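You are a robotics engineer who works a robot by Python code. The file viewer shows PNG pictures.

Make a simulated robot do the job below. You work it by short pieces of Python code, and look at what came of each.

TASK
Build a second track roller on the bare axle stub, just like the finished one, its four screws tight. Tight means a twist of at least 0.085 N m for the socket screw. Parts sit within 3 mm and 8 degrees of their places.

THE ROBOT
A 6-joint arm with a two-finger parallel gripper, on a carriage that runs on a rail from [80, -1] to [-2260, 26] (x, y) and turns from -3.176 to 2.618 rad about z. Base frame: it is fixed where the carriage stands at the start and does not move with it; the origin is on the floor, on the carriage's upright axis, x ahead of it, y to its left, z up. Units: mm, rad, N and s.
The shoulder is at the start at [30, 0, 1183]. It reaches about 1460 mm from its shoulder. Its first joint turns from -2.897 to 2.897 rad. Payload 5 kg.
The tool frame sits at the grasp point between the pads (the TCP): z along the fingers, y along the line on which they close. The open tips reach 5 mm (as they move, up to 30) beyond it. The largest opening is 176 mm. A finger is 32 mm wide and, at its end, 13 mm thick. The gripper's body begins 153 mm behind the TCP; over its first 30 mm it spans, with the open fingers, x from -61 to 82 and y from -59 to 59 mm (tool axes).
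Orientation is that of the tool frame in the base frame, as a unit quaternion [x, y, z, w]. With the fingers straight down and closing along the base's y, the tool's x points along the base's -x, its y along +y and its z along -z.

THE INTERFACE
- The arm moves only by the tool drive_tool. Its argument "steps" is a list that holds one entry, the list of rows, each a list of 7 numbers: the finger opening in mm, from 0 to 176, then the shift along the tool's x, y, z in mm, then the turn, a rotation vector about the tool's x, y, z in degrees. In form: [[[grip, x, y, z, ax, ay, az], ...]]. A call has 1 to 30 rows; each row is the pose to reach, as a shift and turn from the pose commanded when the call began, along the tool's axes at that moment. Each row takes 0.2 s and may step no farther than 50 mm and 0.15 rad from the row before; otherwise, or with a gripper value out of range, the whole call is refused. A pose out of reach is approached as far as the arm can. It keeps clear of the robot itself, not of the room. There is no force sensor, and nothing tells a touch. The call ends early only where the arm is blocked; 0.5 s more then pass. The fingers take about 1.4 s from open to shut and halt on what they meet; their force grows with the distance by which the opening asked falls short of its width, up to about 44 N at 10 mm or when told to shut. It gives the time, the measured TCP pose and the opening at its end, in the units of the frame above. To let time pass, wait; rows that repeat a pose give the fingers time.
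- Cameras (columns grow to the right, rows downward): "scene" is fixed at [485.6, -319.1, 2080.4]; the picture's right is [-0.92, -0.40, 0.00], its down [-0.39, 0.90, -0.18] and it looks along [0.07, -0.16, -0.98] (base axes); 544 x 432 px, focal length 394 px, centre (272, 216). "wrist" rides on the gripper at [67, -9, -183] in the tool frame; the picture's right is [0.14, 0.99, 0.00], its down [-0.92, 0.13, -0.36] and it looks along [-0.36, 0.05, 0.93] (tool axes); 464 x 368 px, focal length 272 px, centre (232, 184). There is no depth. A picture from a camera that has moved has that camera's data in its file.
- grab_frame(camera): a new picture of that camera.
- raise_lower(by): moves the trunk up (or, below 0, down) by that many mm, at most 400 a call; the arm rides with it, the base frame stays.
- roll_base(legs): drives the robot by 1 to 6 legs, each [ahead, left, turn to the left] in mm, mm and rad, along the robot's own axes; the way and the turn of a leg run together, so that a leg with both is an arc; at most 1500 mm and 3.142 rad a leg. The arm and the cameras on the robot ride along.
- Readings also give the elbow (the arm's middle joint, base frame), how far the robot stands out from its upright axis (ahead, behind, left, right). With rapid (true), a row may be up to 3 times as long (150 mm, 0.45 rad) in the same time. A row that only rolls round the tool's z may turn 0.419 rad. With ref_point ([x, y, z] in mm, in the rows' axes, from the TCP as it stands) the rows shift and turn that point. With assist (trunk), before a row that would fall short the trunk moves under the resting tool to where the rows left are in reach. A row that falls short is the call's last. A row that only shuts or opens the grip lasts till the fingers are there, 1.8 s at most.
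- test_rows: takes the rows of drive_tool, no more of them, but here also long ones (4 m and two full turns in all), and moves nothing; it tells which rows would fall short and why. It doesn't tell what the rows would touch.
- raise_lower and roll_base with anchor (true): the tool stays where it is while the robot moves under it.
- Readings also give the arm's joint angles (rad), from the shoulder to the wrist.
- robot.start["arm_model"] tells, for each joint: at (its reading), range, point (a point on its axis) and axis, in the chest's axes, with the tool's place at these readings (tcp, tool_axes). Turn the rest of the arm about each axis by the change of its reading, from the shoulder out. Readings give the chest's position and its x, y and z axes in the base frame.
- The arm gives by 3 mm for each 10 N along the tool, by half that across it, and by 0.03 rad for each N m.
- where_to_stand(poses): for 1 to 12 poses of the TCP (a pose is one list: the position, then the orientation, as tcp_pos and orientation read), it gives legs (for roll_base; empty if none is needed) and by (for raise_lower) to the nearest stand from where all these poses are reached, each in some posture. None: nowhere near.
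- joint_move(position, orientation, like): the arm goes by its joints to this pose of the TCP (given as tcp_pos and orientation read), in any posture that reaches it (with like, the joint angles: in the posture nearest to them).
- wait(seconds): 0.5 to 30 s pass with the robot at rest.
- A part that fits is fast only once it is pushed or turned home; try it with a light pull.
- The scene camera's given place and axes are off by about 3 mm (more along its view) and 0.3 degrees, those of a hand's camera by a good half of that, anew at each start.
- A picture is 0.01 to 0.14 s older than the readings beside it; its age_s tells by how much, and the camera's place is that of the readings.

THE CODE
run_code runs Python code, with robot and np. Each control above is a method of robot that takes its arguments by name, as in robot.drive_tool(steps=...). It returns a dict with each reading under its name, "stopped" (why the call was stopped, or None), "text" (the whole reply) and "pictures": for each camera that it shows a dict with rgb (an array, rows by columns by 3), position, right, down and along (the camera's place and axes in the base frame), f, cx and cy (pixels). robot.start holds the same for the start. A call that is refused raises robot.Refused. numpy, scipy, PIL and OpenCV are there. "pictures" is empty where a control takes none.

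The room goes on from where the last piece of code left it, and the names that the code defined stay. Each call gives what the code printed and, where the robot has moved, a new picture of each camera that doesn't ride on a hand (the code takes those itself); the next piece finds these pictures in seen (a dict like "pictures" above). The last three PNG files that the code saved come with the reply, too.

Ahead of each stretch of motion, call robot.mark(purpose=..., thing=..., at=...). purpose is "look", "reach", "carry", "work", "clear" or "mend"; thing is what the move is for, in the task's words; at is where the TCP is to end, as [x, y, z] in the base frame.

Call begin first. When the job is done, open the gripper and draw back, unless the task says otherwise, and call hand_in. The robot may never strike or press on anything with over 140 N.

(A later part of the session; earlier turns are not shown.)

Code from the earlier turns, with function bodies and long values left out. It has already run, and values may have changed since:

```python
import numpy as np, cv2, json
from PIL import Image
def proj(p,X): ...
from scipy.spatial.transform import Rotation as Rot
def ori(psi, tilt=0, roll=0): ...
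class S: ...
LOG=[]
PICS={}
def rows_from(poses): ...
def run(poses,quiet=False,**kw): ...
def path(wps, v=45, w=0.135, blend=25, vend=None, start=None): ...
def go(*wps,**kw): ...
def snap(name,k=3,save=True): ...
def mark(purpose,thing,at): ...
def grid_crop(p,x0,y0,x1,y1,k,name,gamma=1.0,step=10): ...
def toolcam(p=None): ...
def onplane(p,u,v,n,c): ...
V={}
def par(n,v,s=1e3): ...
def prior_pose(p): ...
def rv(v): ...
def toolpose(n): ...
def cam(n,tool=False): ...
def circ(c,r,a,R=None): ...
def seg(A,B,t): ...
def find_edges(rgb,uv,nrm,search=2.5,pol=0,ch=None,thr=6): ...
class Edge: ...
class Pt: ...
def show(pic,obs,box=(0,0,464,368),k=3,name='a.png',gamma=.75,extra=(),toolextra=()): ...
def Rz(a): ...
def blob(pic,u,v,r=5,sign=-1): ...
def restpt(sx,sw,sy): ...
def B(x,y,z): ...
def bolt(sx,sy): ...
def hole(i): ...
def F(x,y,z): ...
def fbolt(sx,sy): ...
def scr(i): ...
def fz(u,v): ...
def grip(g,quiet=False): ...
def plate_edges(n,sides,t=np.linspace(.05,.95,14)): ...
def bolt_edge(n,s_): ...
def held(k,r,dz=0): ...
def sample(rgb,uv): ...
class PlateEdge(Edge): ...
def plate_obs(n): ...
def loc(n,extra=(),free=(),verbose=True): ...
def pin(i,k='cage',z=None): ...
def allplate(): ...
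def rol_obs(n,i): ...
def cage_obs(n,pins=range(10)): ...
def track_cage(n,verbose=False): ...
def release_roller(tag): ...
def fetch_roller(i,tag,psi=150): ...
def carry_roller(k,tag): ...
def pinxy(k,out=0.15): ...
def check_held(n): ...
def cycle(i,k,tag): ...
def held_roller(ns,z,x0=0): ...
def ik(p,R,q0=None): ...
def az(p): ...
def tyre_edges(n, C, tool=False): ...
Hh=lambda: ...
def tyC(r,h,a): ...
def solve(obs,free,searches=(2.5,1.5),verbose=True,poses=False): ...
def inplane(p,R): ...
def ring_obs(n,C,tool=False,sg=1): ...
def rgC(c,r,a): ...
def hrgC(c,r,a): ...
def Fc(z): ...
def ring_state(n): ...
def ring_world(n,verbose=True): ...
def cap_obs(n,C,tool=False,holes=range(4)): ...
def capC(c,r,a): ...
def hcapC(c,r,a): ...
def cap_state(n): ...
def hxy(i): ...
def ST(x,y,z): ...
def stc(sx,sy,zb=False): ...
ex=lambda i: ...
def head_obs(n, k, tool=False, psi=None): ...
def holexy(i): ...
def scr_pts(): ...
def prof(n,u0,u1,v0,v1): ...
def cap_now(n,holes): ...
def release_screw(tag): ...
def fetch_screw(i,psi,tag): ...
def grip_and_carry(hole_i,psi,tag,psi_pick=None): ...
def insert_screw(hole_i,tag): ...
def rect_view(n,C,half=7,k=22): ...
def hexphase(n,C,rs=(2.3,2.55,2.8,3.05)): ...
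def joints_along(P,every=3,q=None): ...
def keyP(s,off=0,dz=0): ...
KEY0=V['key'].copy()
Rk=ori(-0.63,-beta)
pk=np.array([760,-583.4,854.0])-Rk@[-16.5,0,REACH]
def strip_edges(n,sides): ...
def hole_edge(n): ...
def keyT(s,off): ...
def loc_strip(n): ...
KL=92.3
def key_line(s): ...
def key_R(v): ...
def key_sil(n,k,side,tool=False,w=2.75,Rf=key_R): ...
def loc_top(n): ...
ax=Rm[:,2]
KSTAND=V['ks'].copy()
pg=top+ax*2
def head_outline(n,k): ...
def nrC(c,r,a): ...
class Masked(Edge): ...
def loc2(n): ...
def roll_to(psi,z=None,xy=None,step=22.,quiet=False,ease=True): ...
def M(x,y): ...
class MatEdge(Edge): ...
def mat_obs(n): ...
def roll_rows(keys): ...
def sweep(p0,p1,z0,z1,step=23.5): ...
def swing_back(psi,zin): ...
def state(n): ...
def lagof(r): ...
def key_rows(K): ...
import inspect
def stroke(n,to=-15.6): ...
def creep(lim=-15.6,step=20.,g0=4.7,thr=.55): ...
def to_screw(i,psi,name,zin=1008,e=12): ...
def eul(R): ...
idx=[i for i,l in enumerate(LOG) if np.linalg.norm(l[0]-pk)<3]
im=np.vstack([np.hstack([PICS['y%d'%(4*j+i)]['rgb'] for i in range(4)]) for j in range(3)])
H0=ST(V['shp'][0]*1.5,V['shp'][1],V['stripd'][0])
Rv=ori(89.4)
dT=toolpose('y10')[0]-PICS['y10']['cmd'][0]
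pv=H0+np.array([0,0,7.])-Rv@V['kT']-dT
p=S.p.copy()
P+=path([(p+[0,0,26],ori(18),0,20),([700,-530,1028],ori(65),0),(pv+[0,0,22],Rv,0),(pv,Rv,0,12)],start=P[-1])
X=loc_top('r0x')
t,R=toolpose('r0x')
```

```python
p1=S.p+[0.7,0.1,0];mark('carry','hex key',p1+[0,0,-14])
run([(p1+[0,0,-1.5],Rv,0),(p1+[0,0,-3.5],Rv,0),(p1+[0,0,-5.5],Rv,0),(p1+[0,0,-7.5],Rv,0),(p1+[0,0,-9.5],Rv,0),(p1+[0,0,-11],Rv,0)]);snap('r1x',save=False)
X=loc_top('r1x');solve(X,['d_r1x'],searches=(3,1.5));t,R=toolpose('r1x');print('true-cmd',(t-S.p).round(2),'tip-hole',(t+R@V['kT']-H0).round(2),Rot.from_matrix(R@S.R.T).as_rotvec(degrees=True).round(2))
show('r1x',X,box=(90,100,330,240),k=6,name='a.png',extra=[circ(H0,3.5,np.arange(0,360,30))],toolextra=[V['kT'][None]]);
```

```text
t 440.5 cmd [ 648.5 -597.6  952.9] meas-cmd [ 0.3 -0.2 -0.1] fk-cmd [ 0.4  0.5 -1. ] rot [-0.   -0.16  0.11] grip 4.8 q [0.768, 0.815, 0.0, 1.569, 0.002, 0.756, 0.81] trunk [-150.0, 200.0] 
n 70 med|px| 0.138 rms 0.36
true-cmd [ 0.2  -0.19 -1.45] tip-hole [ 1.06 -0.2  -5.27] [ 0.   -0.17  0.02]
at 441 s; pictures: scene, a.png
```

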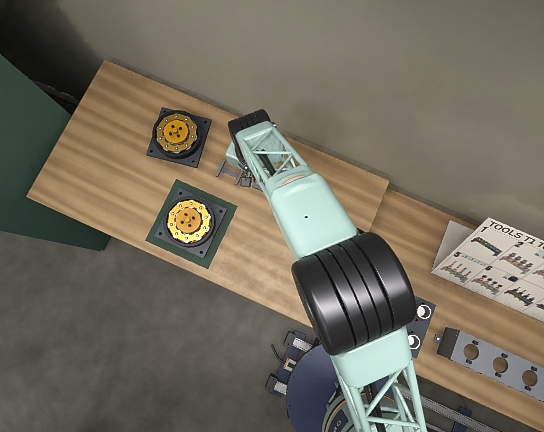

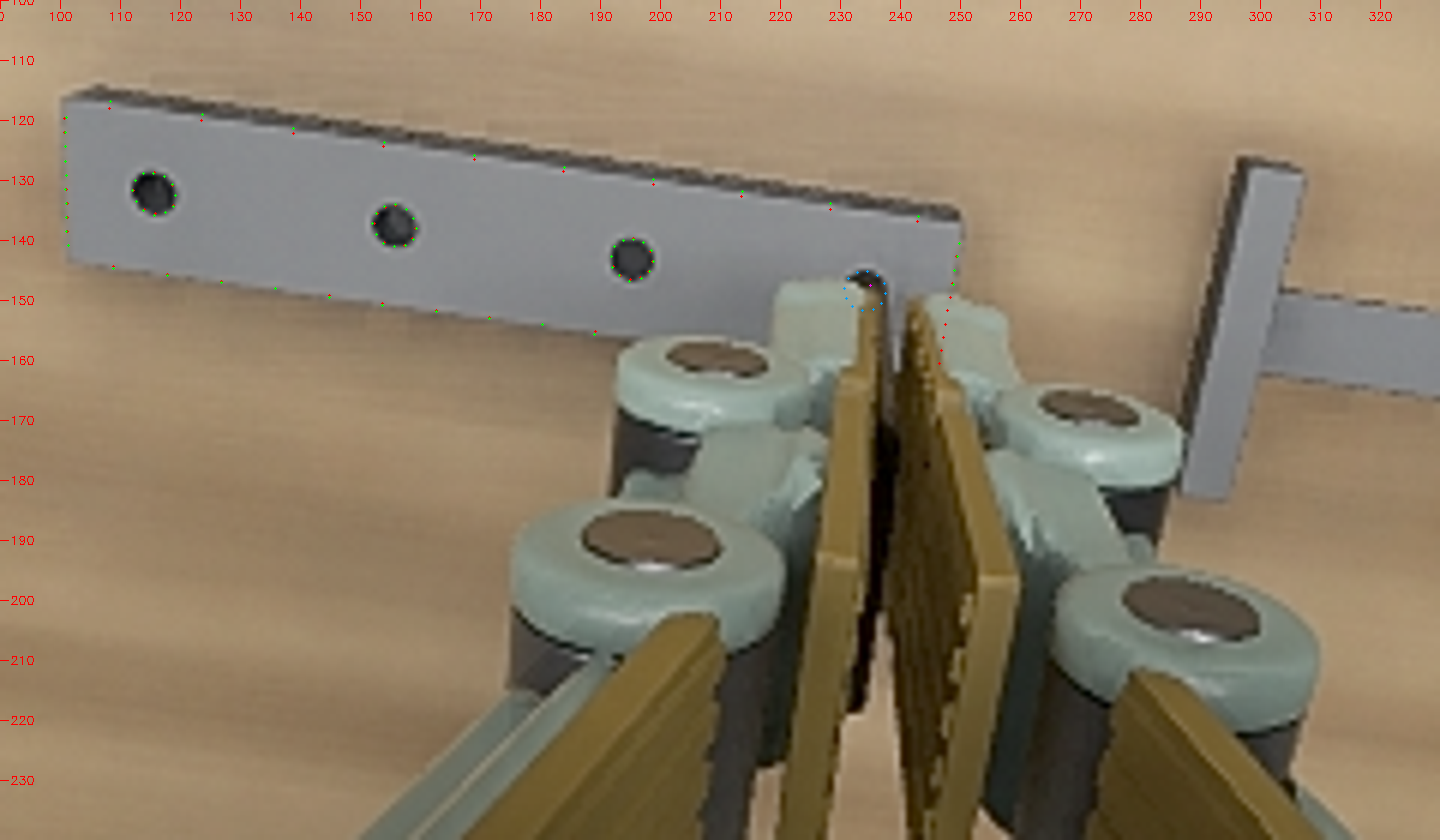

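```python
dT=np.array([0.1,-0.1,-1.4]);Rl=ori(89.4,-7.0)
pl=np.array([648.1,-596.7,853.2])-Rl@V['kT']-dT;print(pl)
from scipy.spatial.transform import Slerp
tip0=S.p+dT+S.R@V['kT'];tip1=pl+dT+Rl@V['kT'];P=[]
for f,h in ((.1,.45),(.35,.8),(.65,1),(.9,1),(1,1)):
    Rf=ori(89.4,-7*f);tp=np.array([*(tip0[:2]+(tip1[:2]-tip0[:2])*f),tip0[2]+(tip1[2]-tip0[2])*h]);P.append((tp-Rf@V['kT']-dT,Rf,0))
mark('carry','hex key',pl)
run(P)
mark('clear','hex key',pl)
grip(16);snap('r2x',save=False)
X=loc_top('r2x');solve(X,['d_r2x'],searches=(3,1.5));t,R=toolpose('r2x');print('true-cmd',(t-S.p).round(2))
Image.fromarray(np.hstack([grid_crop(PICS[n],170,110,310,250,6,None,.7) for n in ('y8','r2x')])).save('a.png')
```

```text
[ 647.77524809 -608.511971    948.34686359]
t 441.9 cmd [ 647.8 -608.5  948.3] meas-cmd [ 0.6 -0.2 -0.8] fk-cmd [ 0.3  0.9 -1.3] rot [0.13 0.02 0.28] grip 4.8 q [0.81, 0.867, 0.0, 1.464, 0.11, 0.904, 0.696] trunk [-150.0, 200.0] 
t 442.9 cmd [ 647.8 -608.5  948.3] meas-cmd [ 0.6 -0.1 -0.6] fk-cmd [ 0.5 -0.1 -0.5] rot [0.05 0.1  0.28] grip 16.1 q [0.81, 0.866, 0.0, 1.464, 0.108, 0.902, 0.696] trunk [-150.0, 200.0] 
n 75 med|px| 0.194 rms 0.314
true-cmd [ 0.46  0.   -1.08]
at 443 s; pictures: scene, a.png
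```

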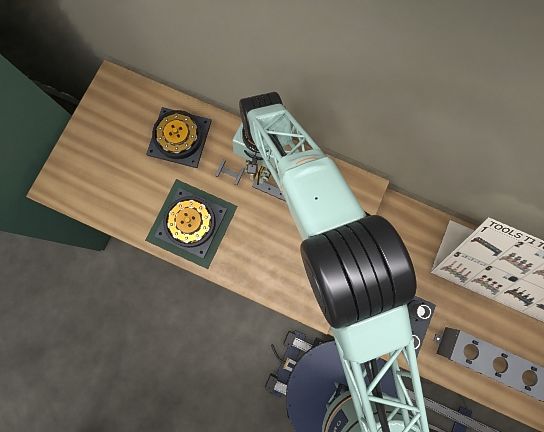

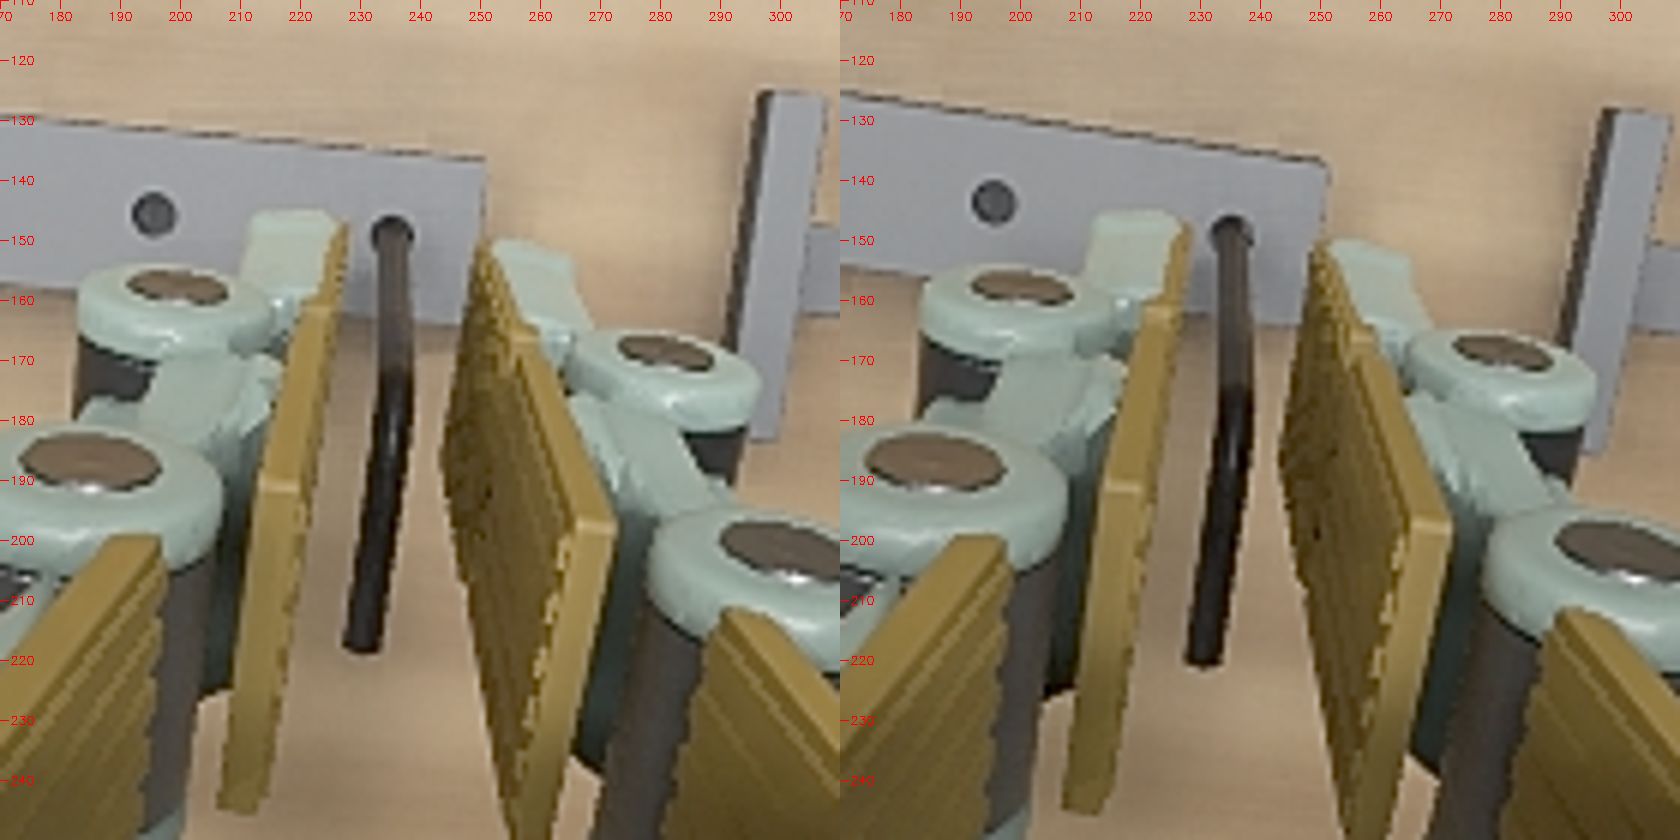

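```python
par('ks2',KSTAND+[0,0,0,0,0,2.6],[.3,.3,.3,1,1,5])
E=[Edge('r2x',key_sil('r2x','ks2',sd,w=2.6),np.r_[np.linspace(25,85,14),np.linspace(98,116,10)],thr=6) for sd in (1,-1)]
solve(X+E,['ks2','d_r2x'],searches=(2.5,1.5))
show('r2x',E,box=(170,110,310,250),k=7,name='a.png')
def side_pose(k,off=21.6,along=52.7):
    Rm=key_R(k);a=Rm[:,2];s=Rm[:,0];n=np.cross(a,s)   # a up the shaft, s short arm, n toward the hand
    z=-(a+n)/2**.5;y=s;x=np.cross(y,z)
    return k[:3]+a*along+n*off,np.stack([x,y,z],1)
ps_,Rs_=side_pose(V['ks2']);print(ps_,eul(Rs_),Rs_.T@(V['ks2'][:3]-ps_))
Pk=V['ks2'][:3]+key_line(np.linspace(0,119,60))[0]@key_R(V['ks2']).T
def clear_key(P):
    out=[]
    for p,R,g in P:
        L=(Pk-p)@R;d=[]
        for lo,hi in (([-16,g/2,-10],[16,g/2+14,31]),([-24,g/2,-160],[24,g/2+45,-10])):
            for sg in (1,-1):
                Lq=L*[1,sg,1];d.append(np.linalg.norm(np.maximum(np.maximum(np.array(lo)-Lq,Lq-np.array(hi)),0),axis=1).min()-2.9)
        out.append(round(min(d),1))
    return out
axl=key_R(V['ks2'])[:,2]
pre=ps_-Rs_[:,2]*24
P=path([(S.p+axl*42,S.R,22,20),(ps_+[30,-4,88],ori(45,18),22),(ps_+[44,-4,48],ori(12,38)@Rot.from_euler('x',0,degrees=True).as_matrix(),22),(pre,Rs_,20,18)],w=.125)
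print(clear_key(P));q=joints_along(P)
```

```text
ks2 [ 648.55 -596.56  853.05    8.98    0.11  -90.37] +- [0.2  0.29 0.3  0.7  0.19 0.53]
n 123 med|px| 0.205 rms 0.292
[ 670.24847871 -604.91332531  905.03883187] [-0.4 45.5  6.3 -6.4] [21.99102089 -0.         52.53803384]
[np.float64(4.6), np.float64(5.8), np.float64(12.0), np.float64(14.2), np.float64(14.2), np.float64(15.5), np.float64(17.2), np.float64(19.4), np.float64(22.5), np.float64(26.0), np.float64(26.3), np.float64(24.8), np.float64(24.6), np.float64(25.7), np.float64(27.7), np.float64(25.6), np.float64(17.1), np.float64(10.1), np.float64(8.4)]
0 [ 648. -610.  955.] [0.81 0.86 1.46 0.11 0.91 0.7 ] 0.0
3 [ 655. -614.  990.] [0.79 0.82 1.45 0.05 0.92 0.87] 0.0
6 [ 677. -612.  992.] [ 0.71  0.82  1.46 -0.16  0.88  1.4 ] 0.0
9 [ 698. -609.  992.] [ 0.63  0.86  1.4  -0.36  0.97  1.91] 0.0
12 [ 707. -609.  973.] [ 0.58  0.99  1.19 -0.44  1.25  2.25] 0.0
15 [ 710. -609.  950.] [ 0.58  1.18  0.87 -0.43  1.61  2.46] 0.0
18 [ 687. -608.  922.] [ 0.63  1.36  0.56 -0.35  1.94  2.45] 0.0
at 443 s; pictures: a.png
```

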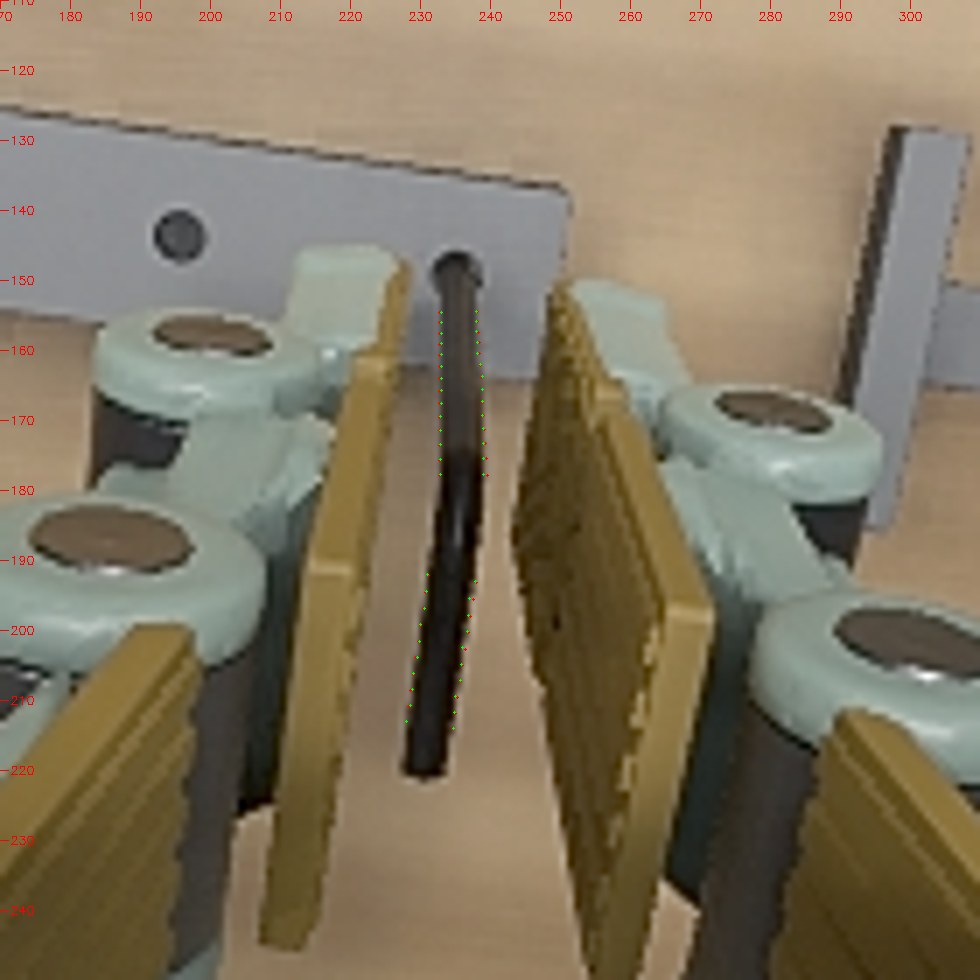

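```python
pre=ps_-Rs_[:,2]*20
P=path([(S.p+axl*42,S.R,22,20),(ps_+[28,-4,84],ori(45,18),22),(ps_+[36,-4,44],ori(12,38),22),(pre,Rs_,20,18)],w=.125)
print(np.array(clear_key(P)))
tr=robot.test_rows(steps=[rows_from(P+[(ps_,Rs_,16)])]);print(tr['text'])
if 'short' not in tr['text'] or 'none' in tr['text'].lower() or 'no row' in tr['text'].lower():
    mark('reach','hex key',ps_)
    run(P);snap('r3x')
```

```text
[ 4.6  5.8 12.  13.8 13.1 13.8 14.9 16.6 19.  21.8 21.6 19.6 18.9 19.3 20.5 18.6 12.1  7.9  7.4]
every row is in reach
t 447.2 cmd [ 684.4 -607.2  919. ] meas-cmd [ 0.1  2.1 -1.1] fk-cmd [-0.5  0.6 -1.1] rot [-0.12 -0.1   0.17] grip 20.8 q [0.627, 1.353, 0.0, 0.59, -0.351, 1.92, 2.461] trunk [-150.0, 200.0]
at 447 s; pictures: scene, r3x.png
```

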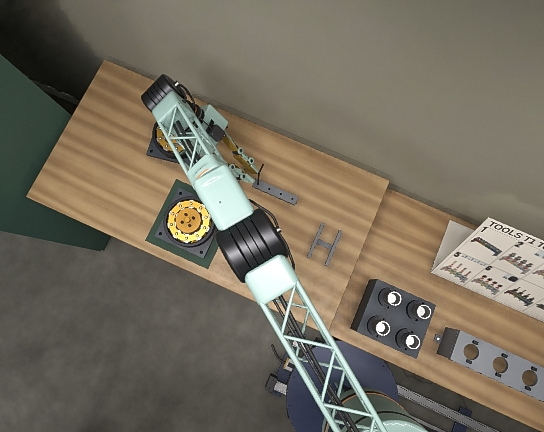

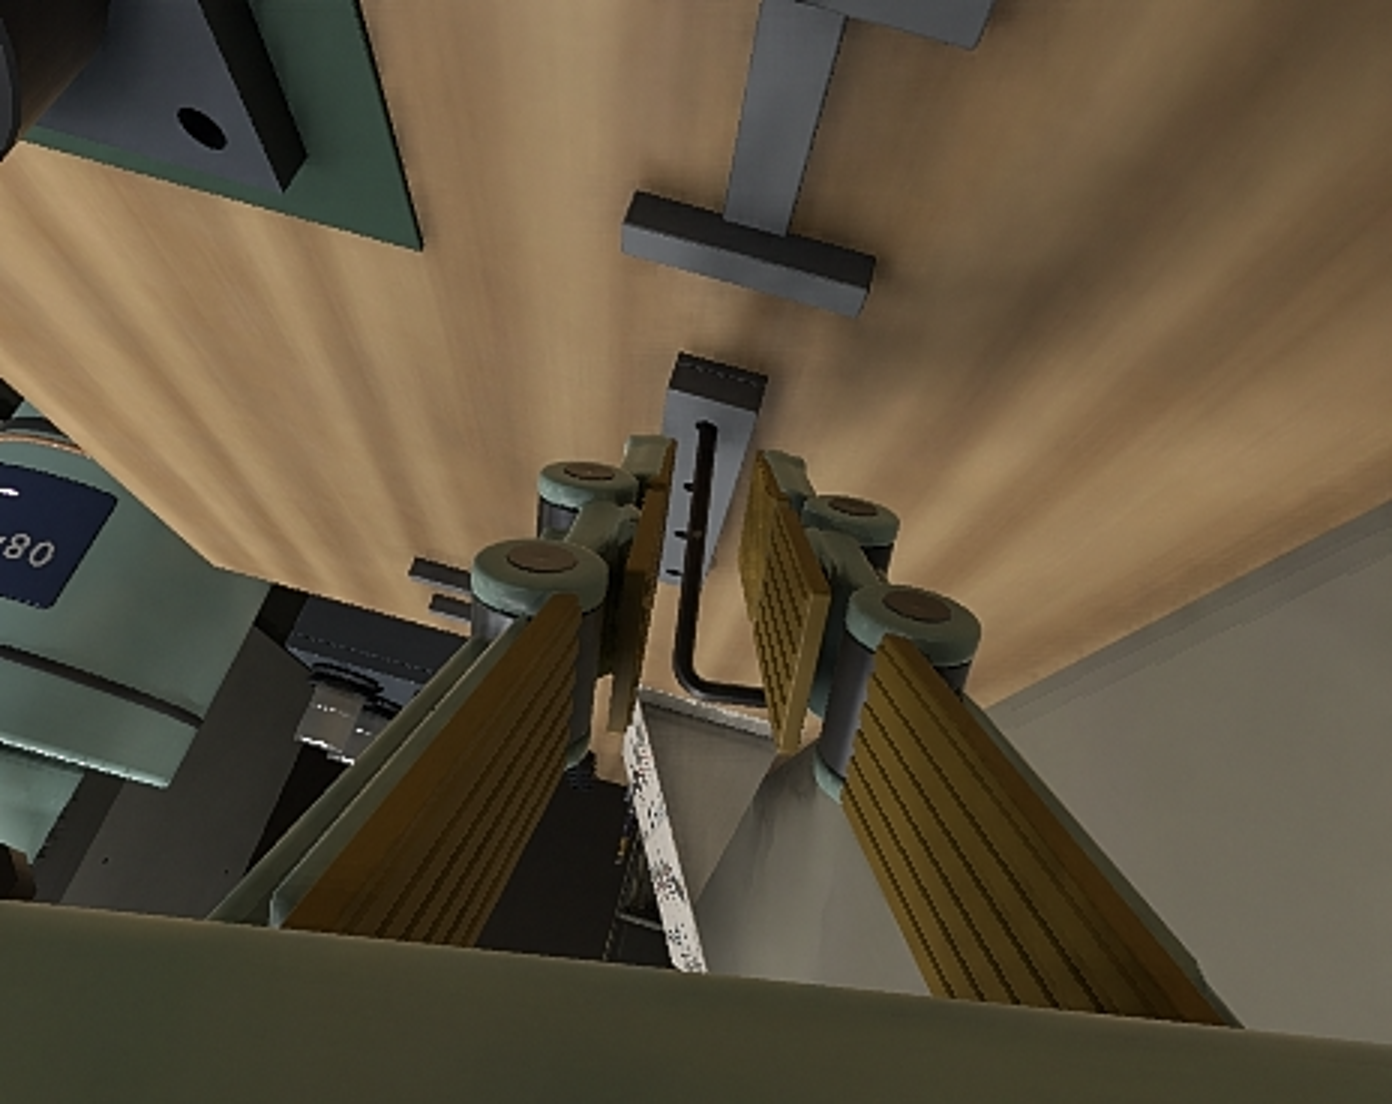

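```python
t,R,X3=loc_strip('r3x')
E3=[Edge('r3x',key_sil('r3x','ks2',sd,w=2.75),np.r_[np.linspace(16,84,16),np.linspace(96,108,6)],thr=6) for sd in (1,-1)]
solve(X+E+X3+E3,['ks2','d_r2x','d_r3x'],searches=(3,1.5))
t,R=toolpose('r3x');dT=t-S.p;dR=Rot.from_matrix(R@S.R.T).as_rotvec(degrees=True);print('true-cmd',dT.round(2),dR.round(2))
ps2,Rs2=side_pose(V['ks2']);print(ps2,eul(Rs2),ps2-ps_)
show('r3x',X3+E3,box=(180,90,300,250),k=7,name='a.png');
```

```text
n 51 med|px| 0.263 rms 0.482
r3x true-cmd [-0.81 -0.05 -1.35] rot [-0.21 -0.07  0.13] edge pts [7, 3, 0, 0, 0, 0, 0, 0]
ks2 [ 648.52 -596.53  853.25    8.64    0.07  -90.23] +- [0.19 0.15 0.16 0.18 0.19 0.42]
n 233 med|px| 0.188 rms 0.275
true-cmd [ 2.03 -0.16 -2.06] [-0.15 -0.14  0.03]
[ 670.18202329 -604.53287468  905.31721367] [-0.2 45.4  6.1 -6.1] [-0.06645541  0.38045062  0.2783818 ]
at 447 s; pictures: a.png
```

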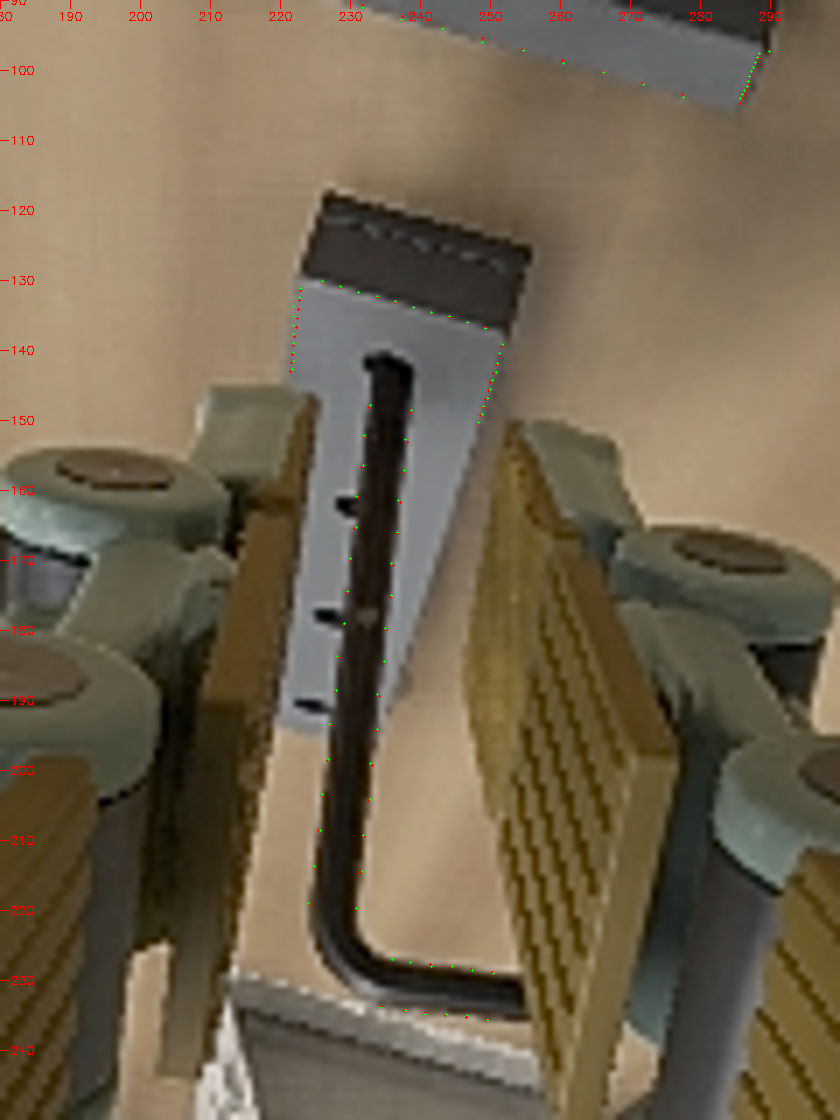

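```python
for n in ('y0','y1','y3','y4','y6'):
    if 'd_'+n in V: print(n,(toolpose(n)[0]-PICS[n]['cmd'][0]).round(2),Rot.from_matrix(toolpose(n)[1]@PICS[n]['cmd'][1].T).as_rotvec(degrees=True).round(2))
pc=ps2-np.array([1.2,-0.1,-1.6]);print(pc)
mark('reach','hex key',pc)
go((pc,Rs2,14,8));snap('r4x',save=False)
t,R,X4=loc_strip('r4x')
E4=[Edge('r4x',key_sil('r4x','ks2',sd,w=2.75),np.r_[np.linspace(16,84,16),np.linspace(96,104,4)],thr=6) for sd in (1,-1)]
solve(X4+E4,['d_r4x'],searches=(3,1.5))
t,R=toolpose('r4x');print('true-cmd',(t-S.p).round(2),'tip in tool',(R.T@(V['ks2'][:3]-t)).round(2),'axis',(R.T@key_R(V['ks2'])).round(3))
Image.fromarray(np.hstack([grid_crop(PICS['y5'],190,110,290,260,6,None,.7),show('r4x',X4+E4,box=(190,110,290,260),k=6,name=None)])).save('a.png')
```

```text
y0 [0.38 0.58 0.14] [-0.04 -0.12  0.14]
y1 [ 0.44  0.98 -0.87] [-0.04 -0.1  -0.04]
y3 [ 0.41 -0.17  0.08] [ 0.05  0.11 -0.13]
y4 [ 1.04  0.26 -1.32] [ 0.17  0.11 -0.05]
y6 [ 0.59 -0.73 -0.99] [ 0.15  0.13 -0.05]
[ 668.98202329 -604.43287468  906.91721367]
t 448.7 cmd [ 669.  -604.4  906.9] meas-cmd [-0.7 -1.8 -1.5] fk-cmd [-0.5 -0.2 -1.2] rot [-0.29  0.22  0.02] grip 15.1 q [0.632, 1.321, 0.0, 0.696, -0.353, 1.848, 2.487] trunk [-150.0, 200.0] 
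n 88 med|px| 0.145 rms 0.407
r4x true-cmd [ 0.03 -0.59 -1.6 ] rot [-0.14  0.22 -0.02] edge pts [6, 15, 0, 0, 0, 0, 7, 0]
n 100 med|px| 0.16 rms 0.298
true-cmd [ 0.24 -0.32 -1.49] tip in tool [22.95 -0.34 51.88] axis [[ 0.006  0.705 -0.71 ]
 [ 1.    -0.004  0.004]
 [-0.    -0.71  -0.705]]
at 449 s; pictures: scene, a.png
```

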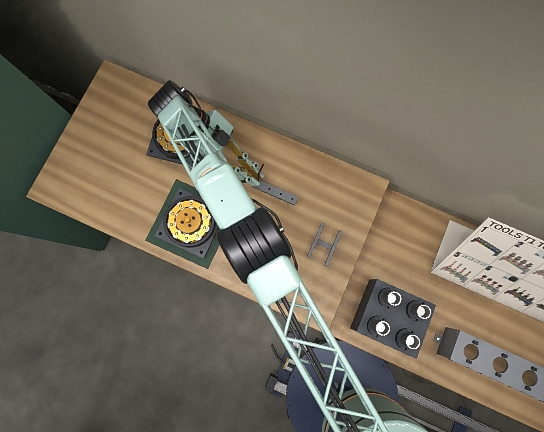

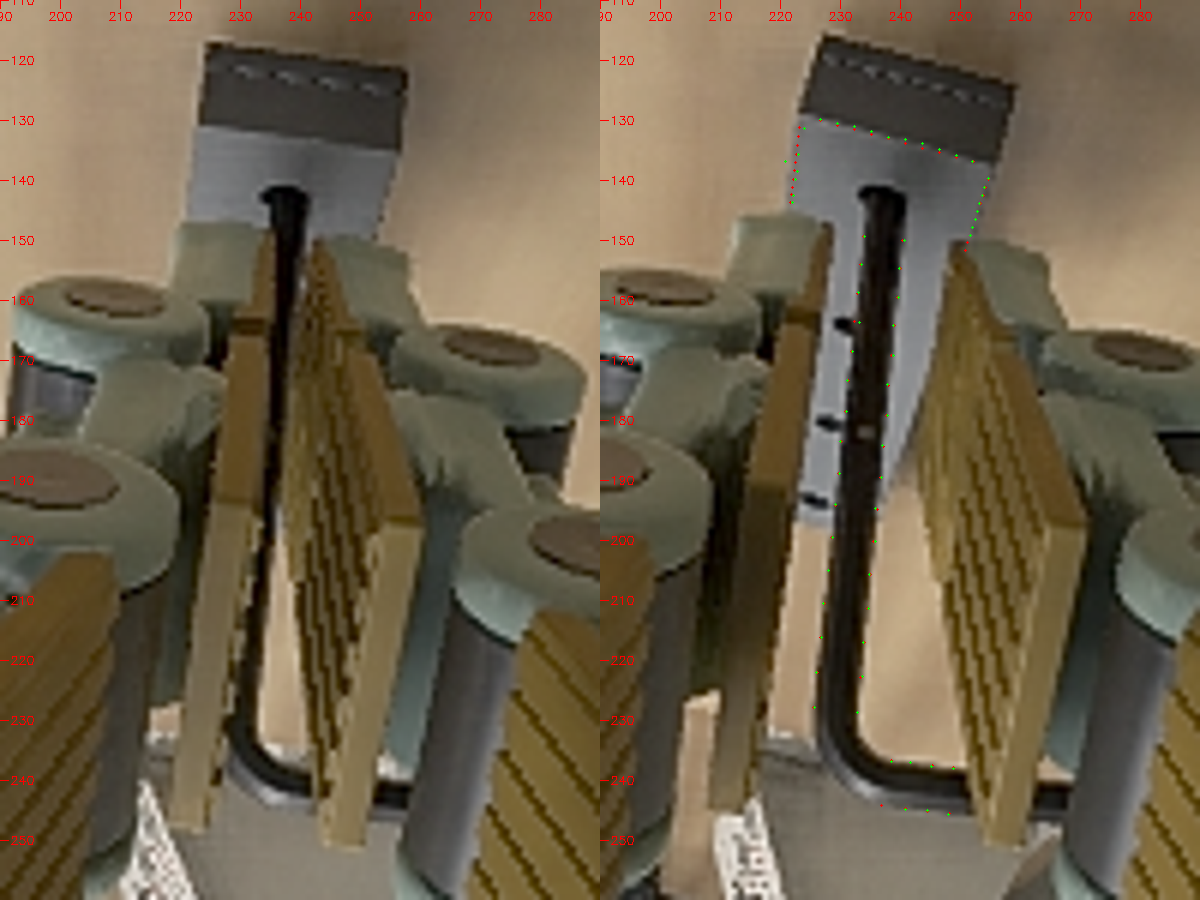

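```python
grip(0);snap('r5x',save=False)
axl=key_R(V['ks2'])[:,2]
if S.last['grip_width']>4:
    mark('carry','hex key',pk)
    go((S.p+axl*20,S.R,0,8));snap('r6x',save=False)
    Image.fromarray(np.hstack([grid_crop(PICS[n],190,110,290,260,6,None,.7) for n in ('y3','r5x','r6x')])).save('a.png')
```

```text
t 449.3 cmd [ 669.  -604.4  906.9] meas-cmd [ 0.3 -0.3 -1.5] fk-cmd [-1.5 -1.  -0.4] rot [-0.08 -0.03 -0.09] grip 6.0 q [0.634, 1.318, 0.0, 0.7, -0.351, 1.845, 2.485] trunk [-150.0, 200.0] 
t 450.4 cmd [ 669.  -607.4  926.7] meas-cmd [ 0.6  0.4 -1. ] fk-cmd [ 0.7  0.5 -2.2] rot [-0.02 -0.01 -0.24] grip 6.0 q [0.634, 1.306, 0.0, 0.688, -0.353, 1.866, 2.475] trunk [-150.0, 200.0]
at 450 s; pictures: scene, a.png
```

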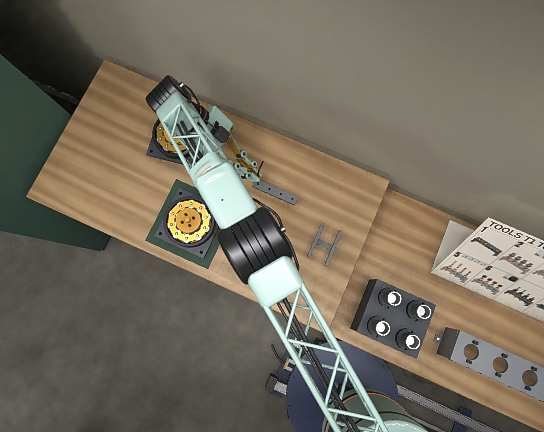

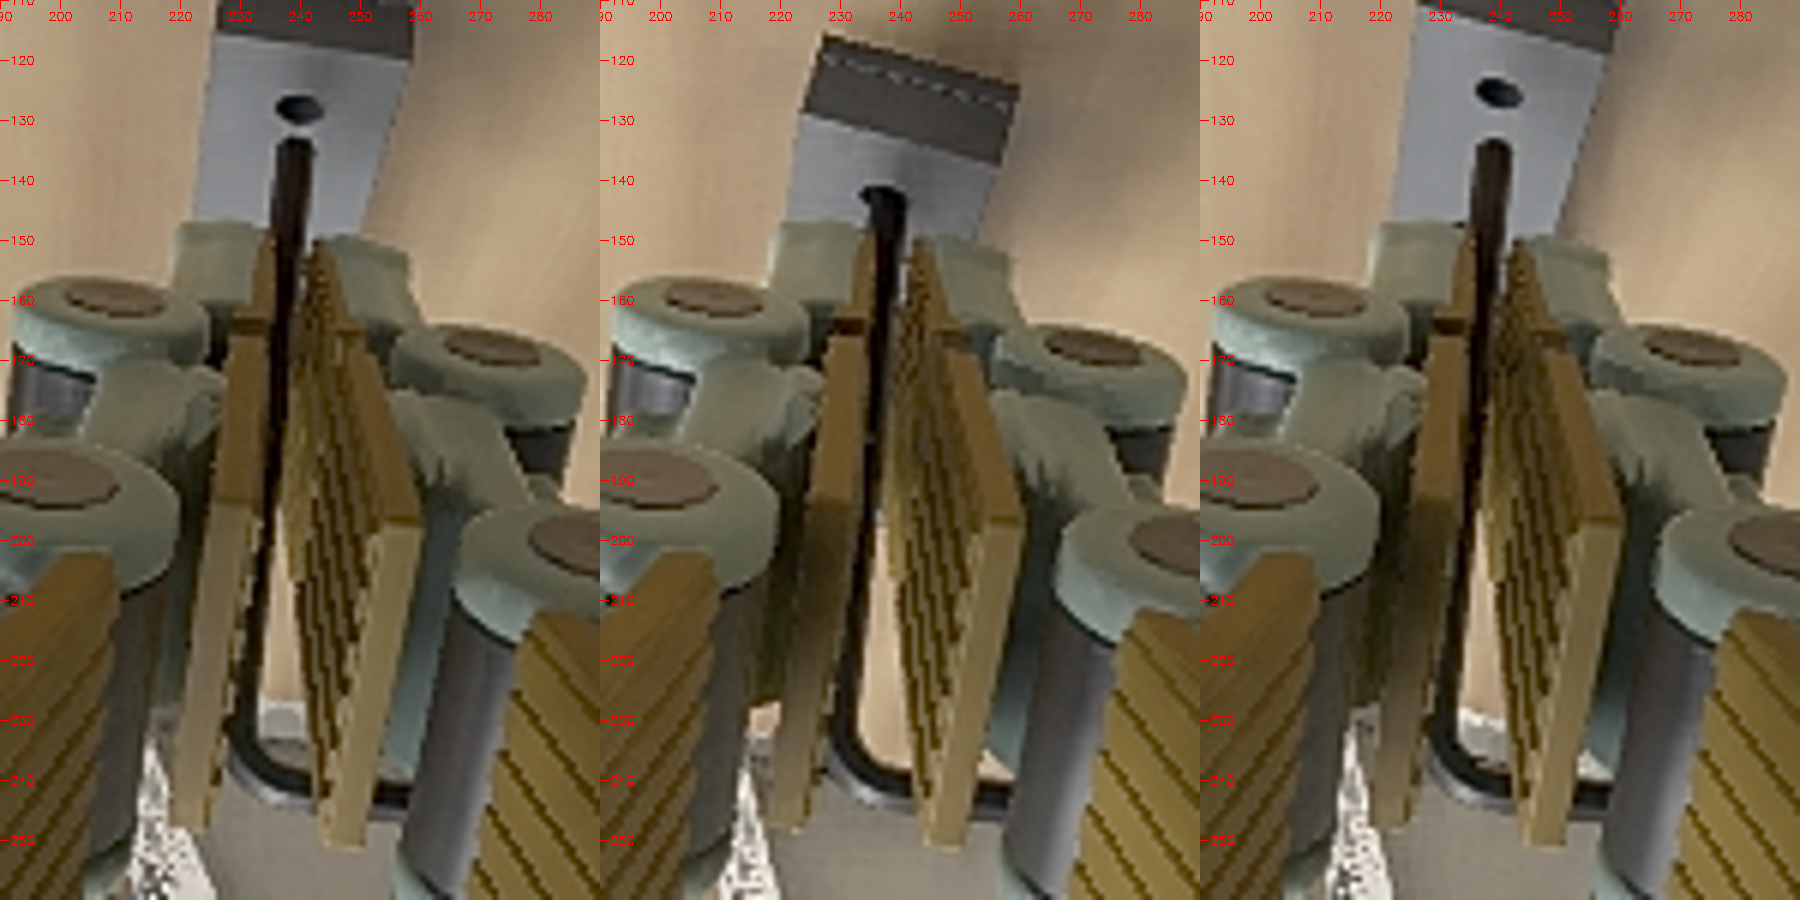

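```python
pe=pk+[0,0,0.3]
P=path([([712,-594,934],ori(-.6,3),0),(pk+[0,0,22],Rk,0),(pk+[0,0,6],Rk,0,12),(pe,Rk,0,3)],w=.115)
Kt=np.array([22.95,-.3,51.9]);Rkt=np.stack([[0,1,0],[.7071,0,-.7071],[-.7071,0,-.7071]],1)
Lk=Kt+key_line(np.linspace(0,119,40))[0]@Rkt.T
for p,R,g in P: W=p+Lk@R.T;print(W[np.argmin(W[:,2])].round(1),end=' ')
print();q=joints_along(P)
W=pe+Lk@Rk.T;print(W[[0,28,-1]].round(1),KEY0)
assert min((p+Lk@R.T)[:,2].min() for p,R,g in P[:-6])>868
mark('carry','hex key',pe)
run(P);snap('r7x',save=False)
Image.fromarray(np.hstack([grid_crop(PICS[n],150,60,330,290,5,None,.7) for n in ('y1','r7x')])).save('a.png')
```

```text
[ 652.5 -598.8  874. ] [ 663.2 -598.   873.3] [ 675.8 -597.1  873.1] [ 688.6 -596.3  873.6] [ 701.3 -595.6  874.9] [ 714.  -594.9  876.8] [ 726.4 -594.2  879.2] [ 738.3 -593.1  880.1] [ 749.5 -591.8  879.5] [ 760.3 -590.4  879.4] [ 770.7 -589.   879.8] [ 780.6 -587.6  880.8] [ 789.9 -586.3  882.2] [ 798.6 -584.9  884. ] [ 804.5 -583.9  882.1] [ 805.9 -583.6  873.9] [ 805.9 -583.6  867.8] [ 805.9 -583.6  865.2] [ 805.9 -583.6  864.2] 
0 [ 671. -607.  927.] [ 0.64  1.28  0.73 -0.34  1.82  2.48] 0.0
3 [ 690. -601.  930.] [ 0.66  1.08  1.06 -0.21  1.39  2.53] 0.0
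6 [ 709. -595.  933.] [ 0.7   0.93  1.36 -0.07  0.95  2.49] 0.0
9 [ 726. -590.  925.] [0.76 0.85 1.59 0.31 0.55 2.14] 0.0
12 [ 743. -586.  913.] [0.83 0.85 1.77 1.33 0.42 1.1 ] 0.0
15 [ 753. -583.  894.] [0.87 0.91 1.85 1.86 0.59 0.54] 0.0
18 [ 753. -583.  885.] [0.87 0.92 1.85 1.88 0.6  0.52] 0.0
[[ 805.9 -583.6  864.2]
 [ 720.4 -582.7  864.2]
 [ 713.2 -612.7  864.2]] [ 805.59521534 -583.786042    862.80199204   -0.63214658]
t 454.6 cmd [ 752.9 -583.3  884.7] meas-cmd [-0.1  0.4  0.5] fk-cmd [-0.2  0.5 -0.2] rot [-0.01  0.18 -0.24] grip 6.0 q [0.871, 0.918, 0.0, 1.847, 1.873, 0.593, 0.522] trunk [-150.0, 200.0]
at 455 s; pictures: scene, a.png
```

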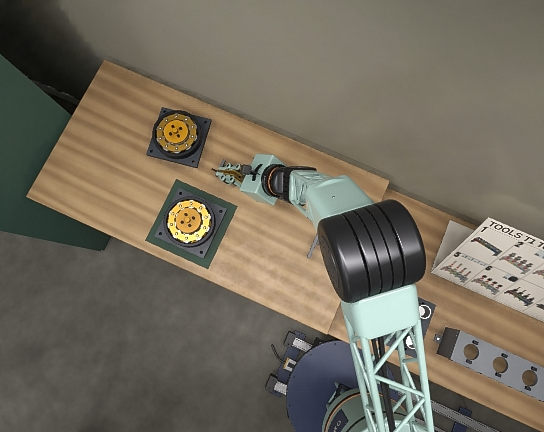

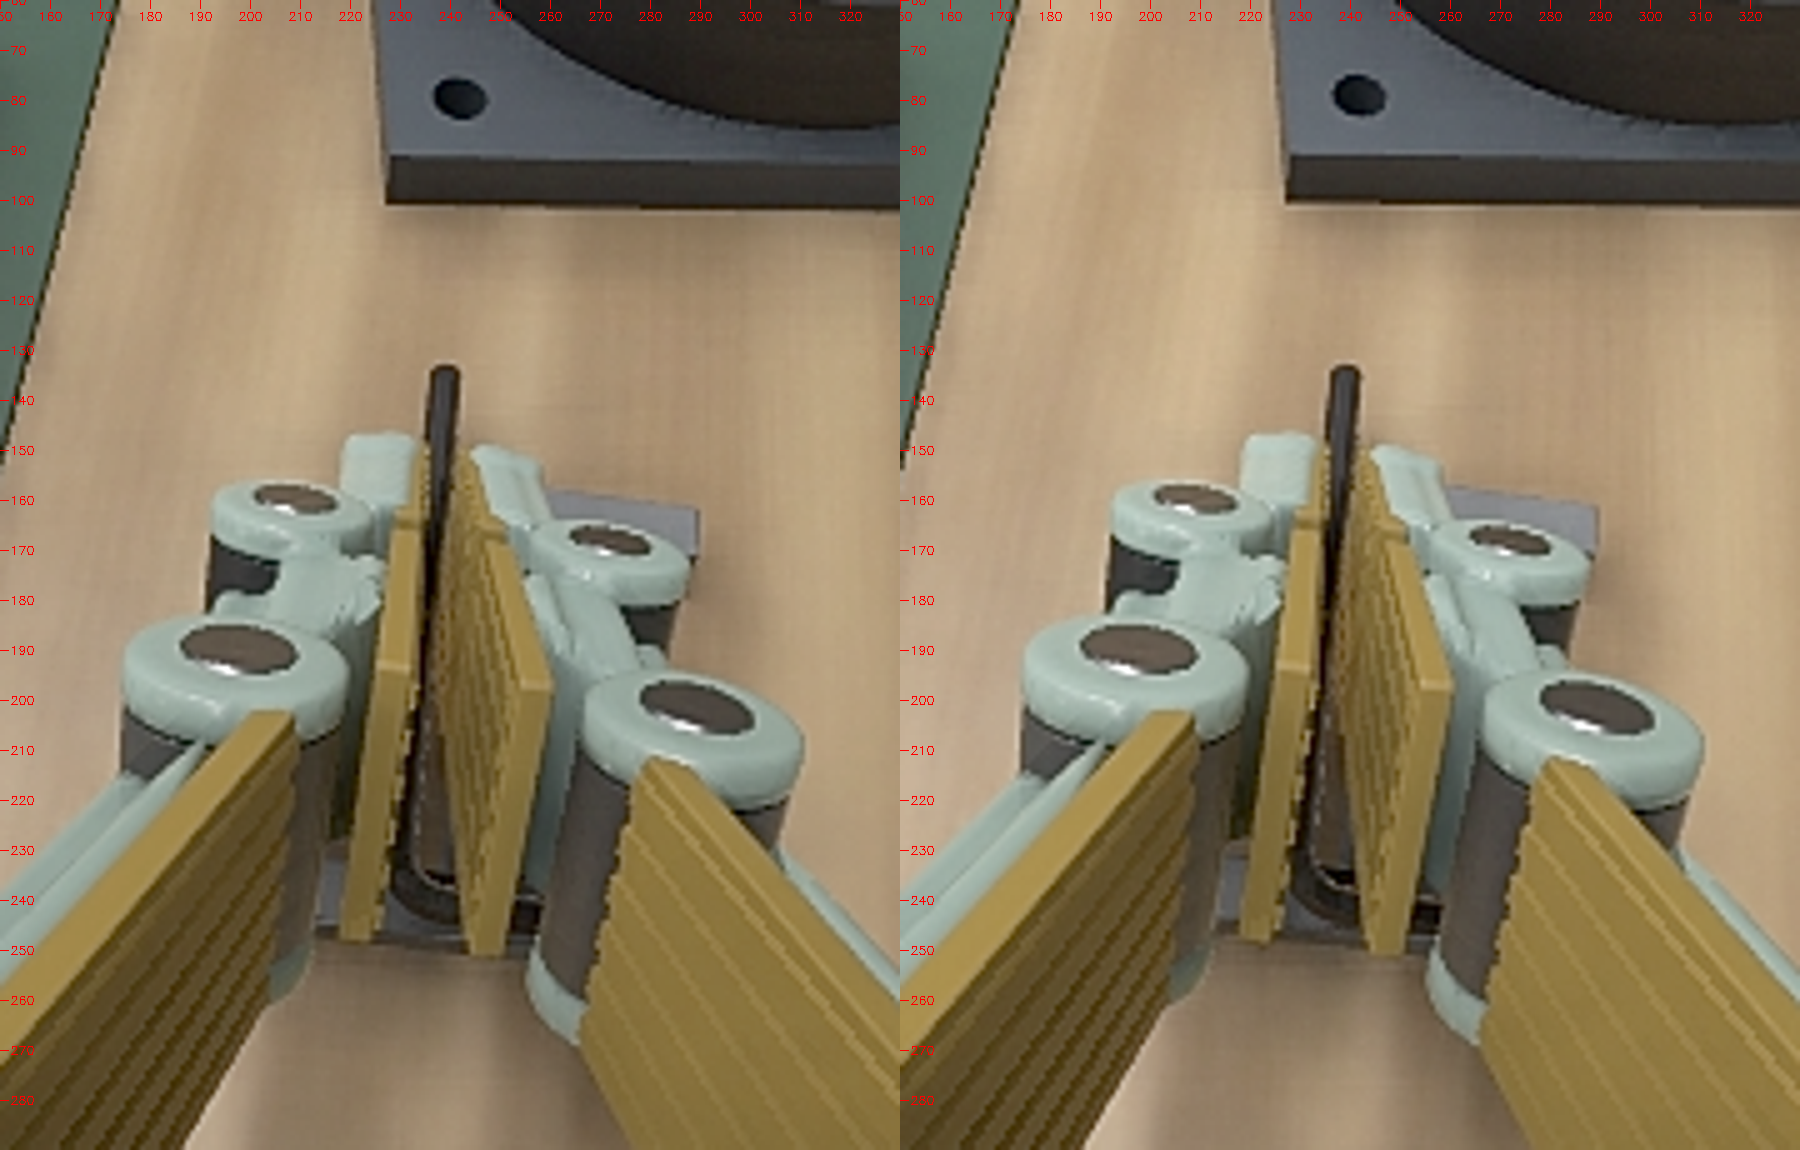

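```python
pf=np.array([722.,-535,1000])
mark('clear','hex key',pf)
P=[(S.p.copy(),Rk,15)]*2+path([(S.p+[0,0,28],Rk,16,14),(pf,Rk,50,35)],start=(S.p,Rk,15))
run(P);snap('fin')
```

```text
t 457.2 cmd [ 722. -535. 1000.] meas-cmd [ 0.8 -0.1 -0.6] fk-cmd [ 0.3  0.7 -1.3] rot [0.01 0.08 0.01] grip 50.6 q [0.86, 0.719, 0.0, 1.986, 1.798, 0.574, 0.623] trunk [-150.0, 200.0]
at 457 s; pictures: scene, fin.png
```

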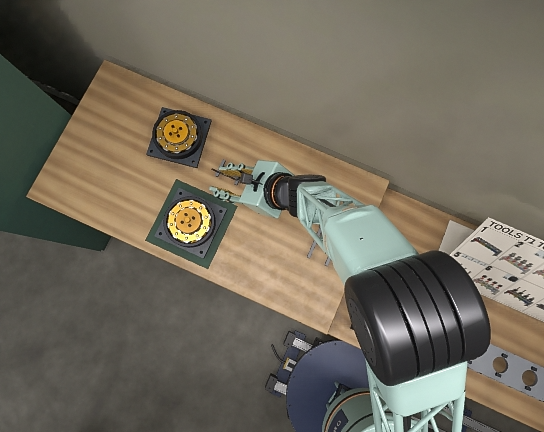

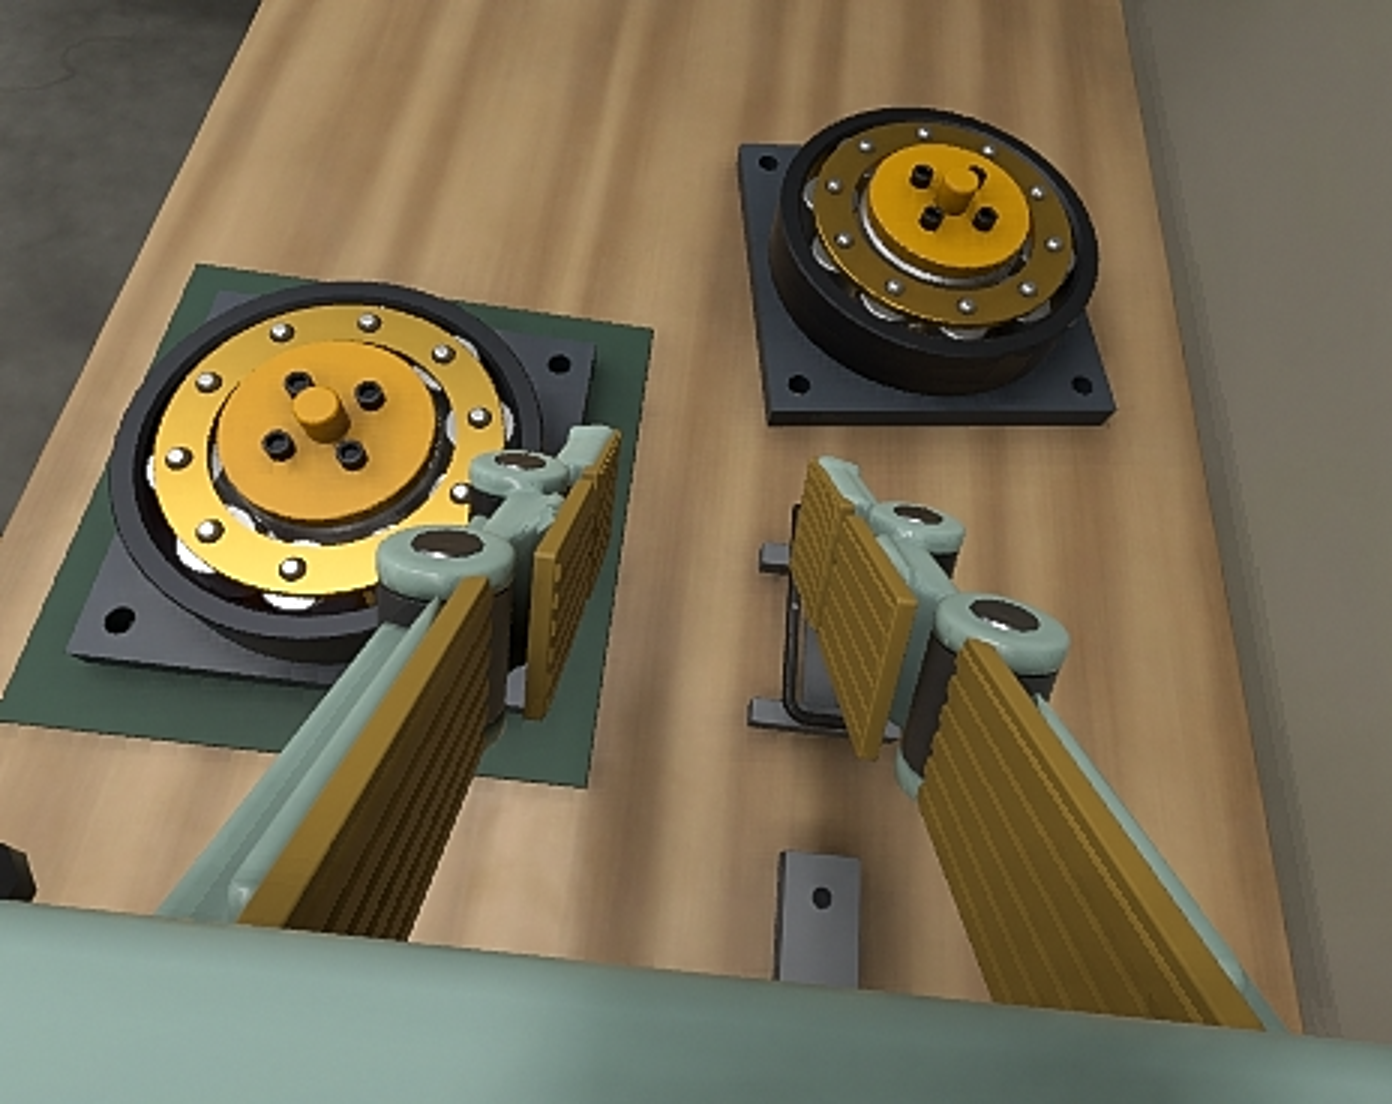

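```python
p=PICS['fin'];c=cam('fin')
heads=np.array([[*hxy(i)[:2],914.0] for i in range(4)])
a=show('fin',[],box=(25,80,205,230),k=6,name=None,gamma=.8,extra=[heads,circ([790.2,-398.9,908.6],35,np.arange(0,360,20))])
b=grid_crop(p,240,25,380,145,7,None,.7);b=np.pad(b,((0,a.shape[0]-b.shape[0]),(0,0),(0,0)))
Image.fromarray(np.hstack([a,b])).save('a.png')
s0=robot.start['pictures']['scene']['rgb'];s1=seen['scene']['rgb']
Image.fromarray(np.hstack([s0,s1])).resize((544*4,432*2),Image.BICUBIC).save('b.png')
print(proj(c,KEY0[None,:3])*3)
```

```text
[[800.20992607 508.69836124]]
at 457 s; pictures: none, as the robot has not moved
```

View a.png

```text
The path a.png is not an absolute path, it should start with `/`. Maybe you meant /a.png?
```

```python
Image.fromarray(np.hstack([a,b])).save('final_rollers.png')
Image.fromarray(np.hstack([s0,s1])).resize((544*4,432*2),Image.BICUBIC).save('final_scene.png')
import os;print(os.getcwd())
```

```text
/workdir/runs/start0
at 457 s; pictures: none, as the robot has not moved
```

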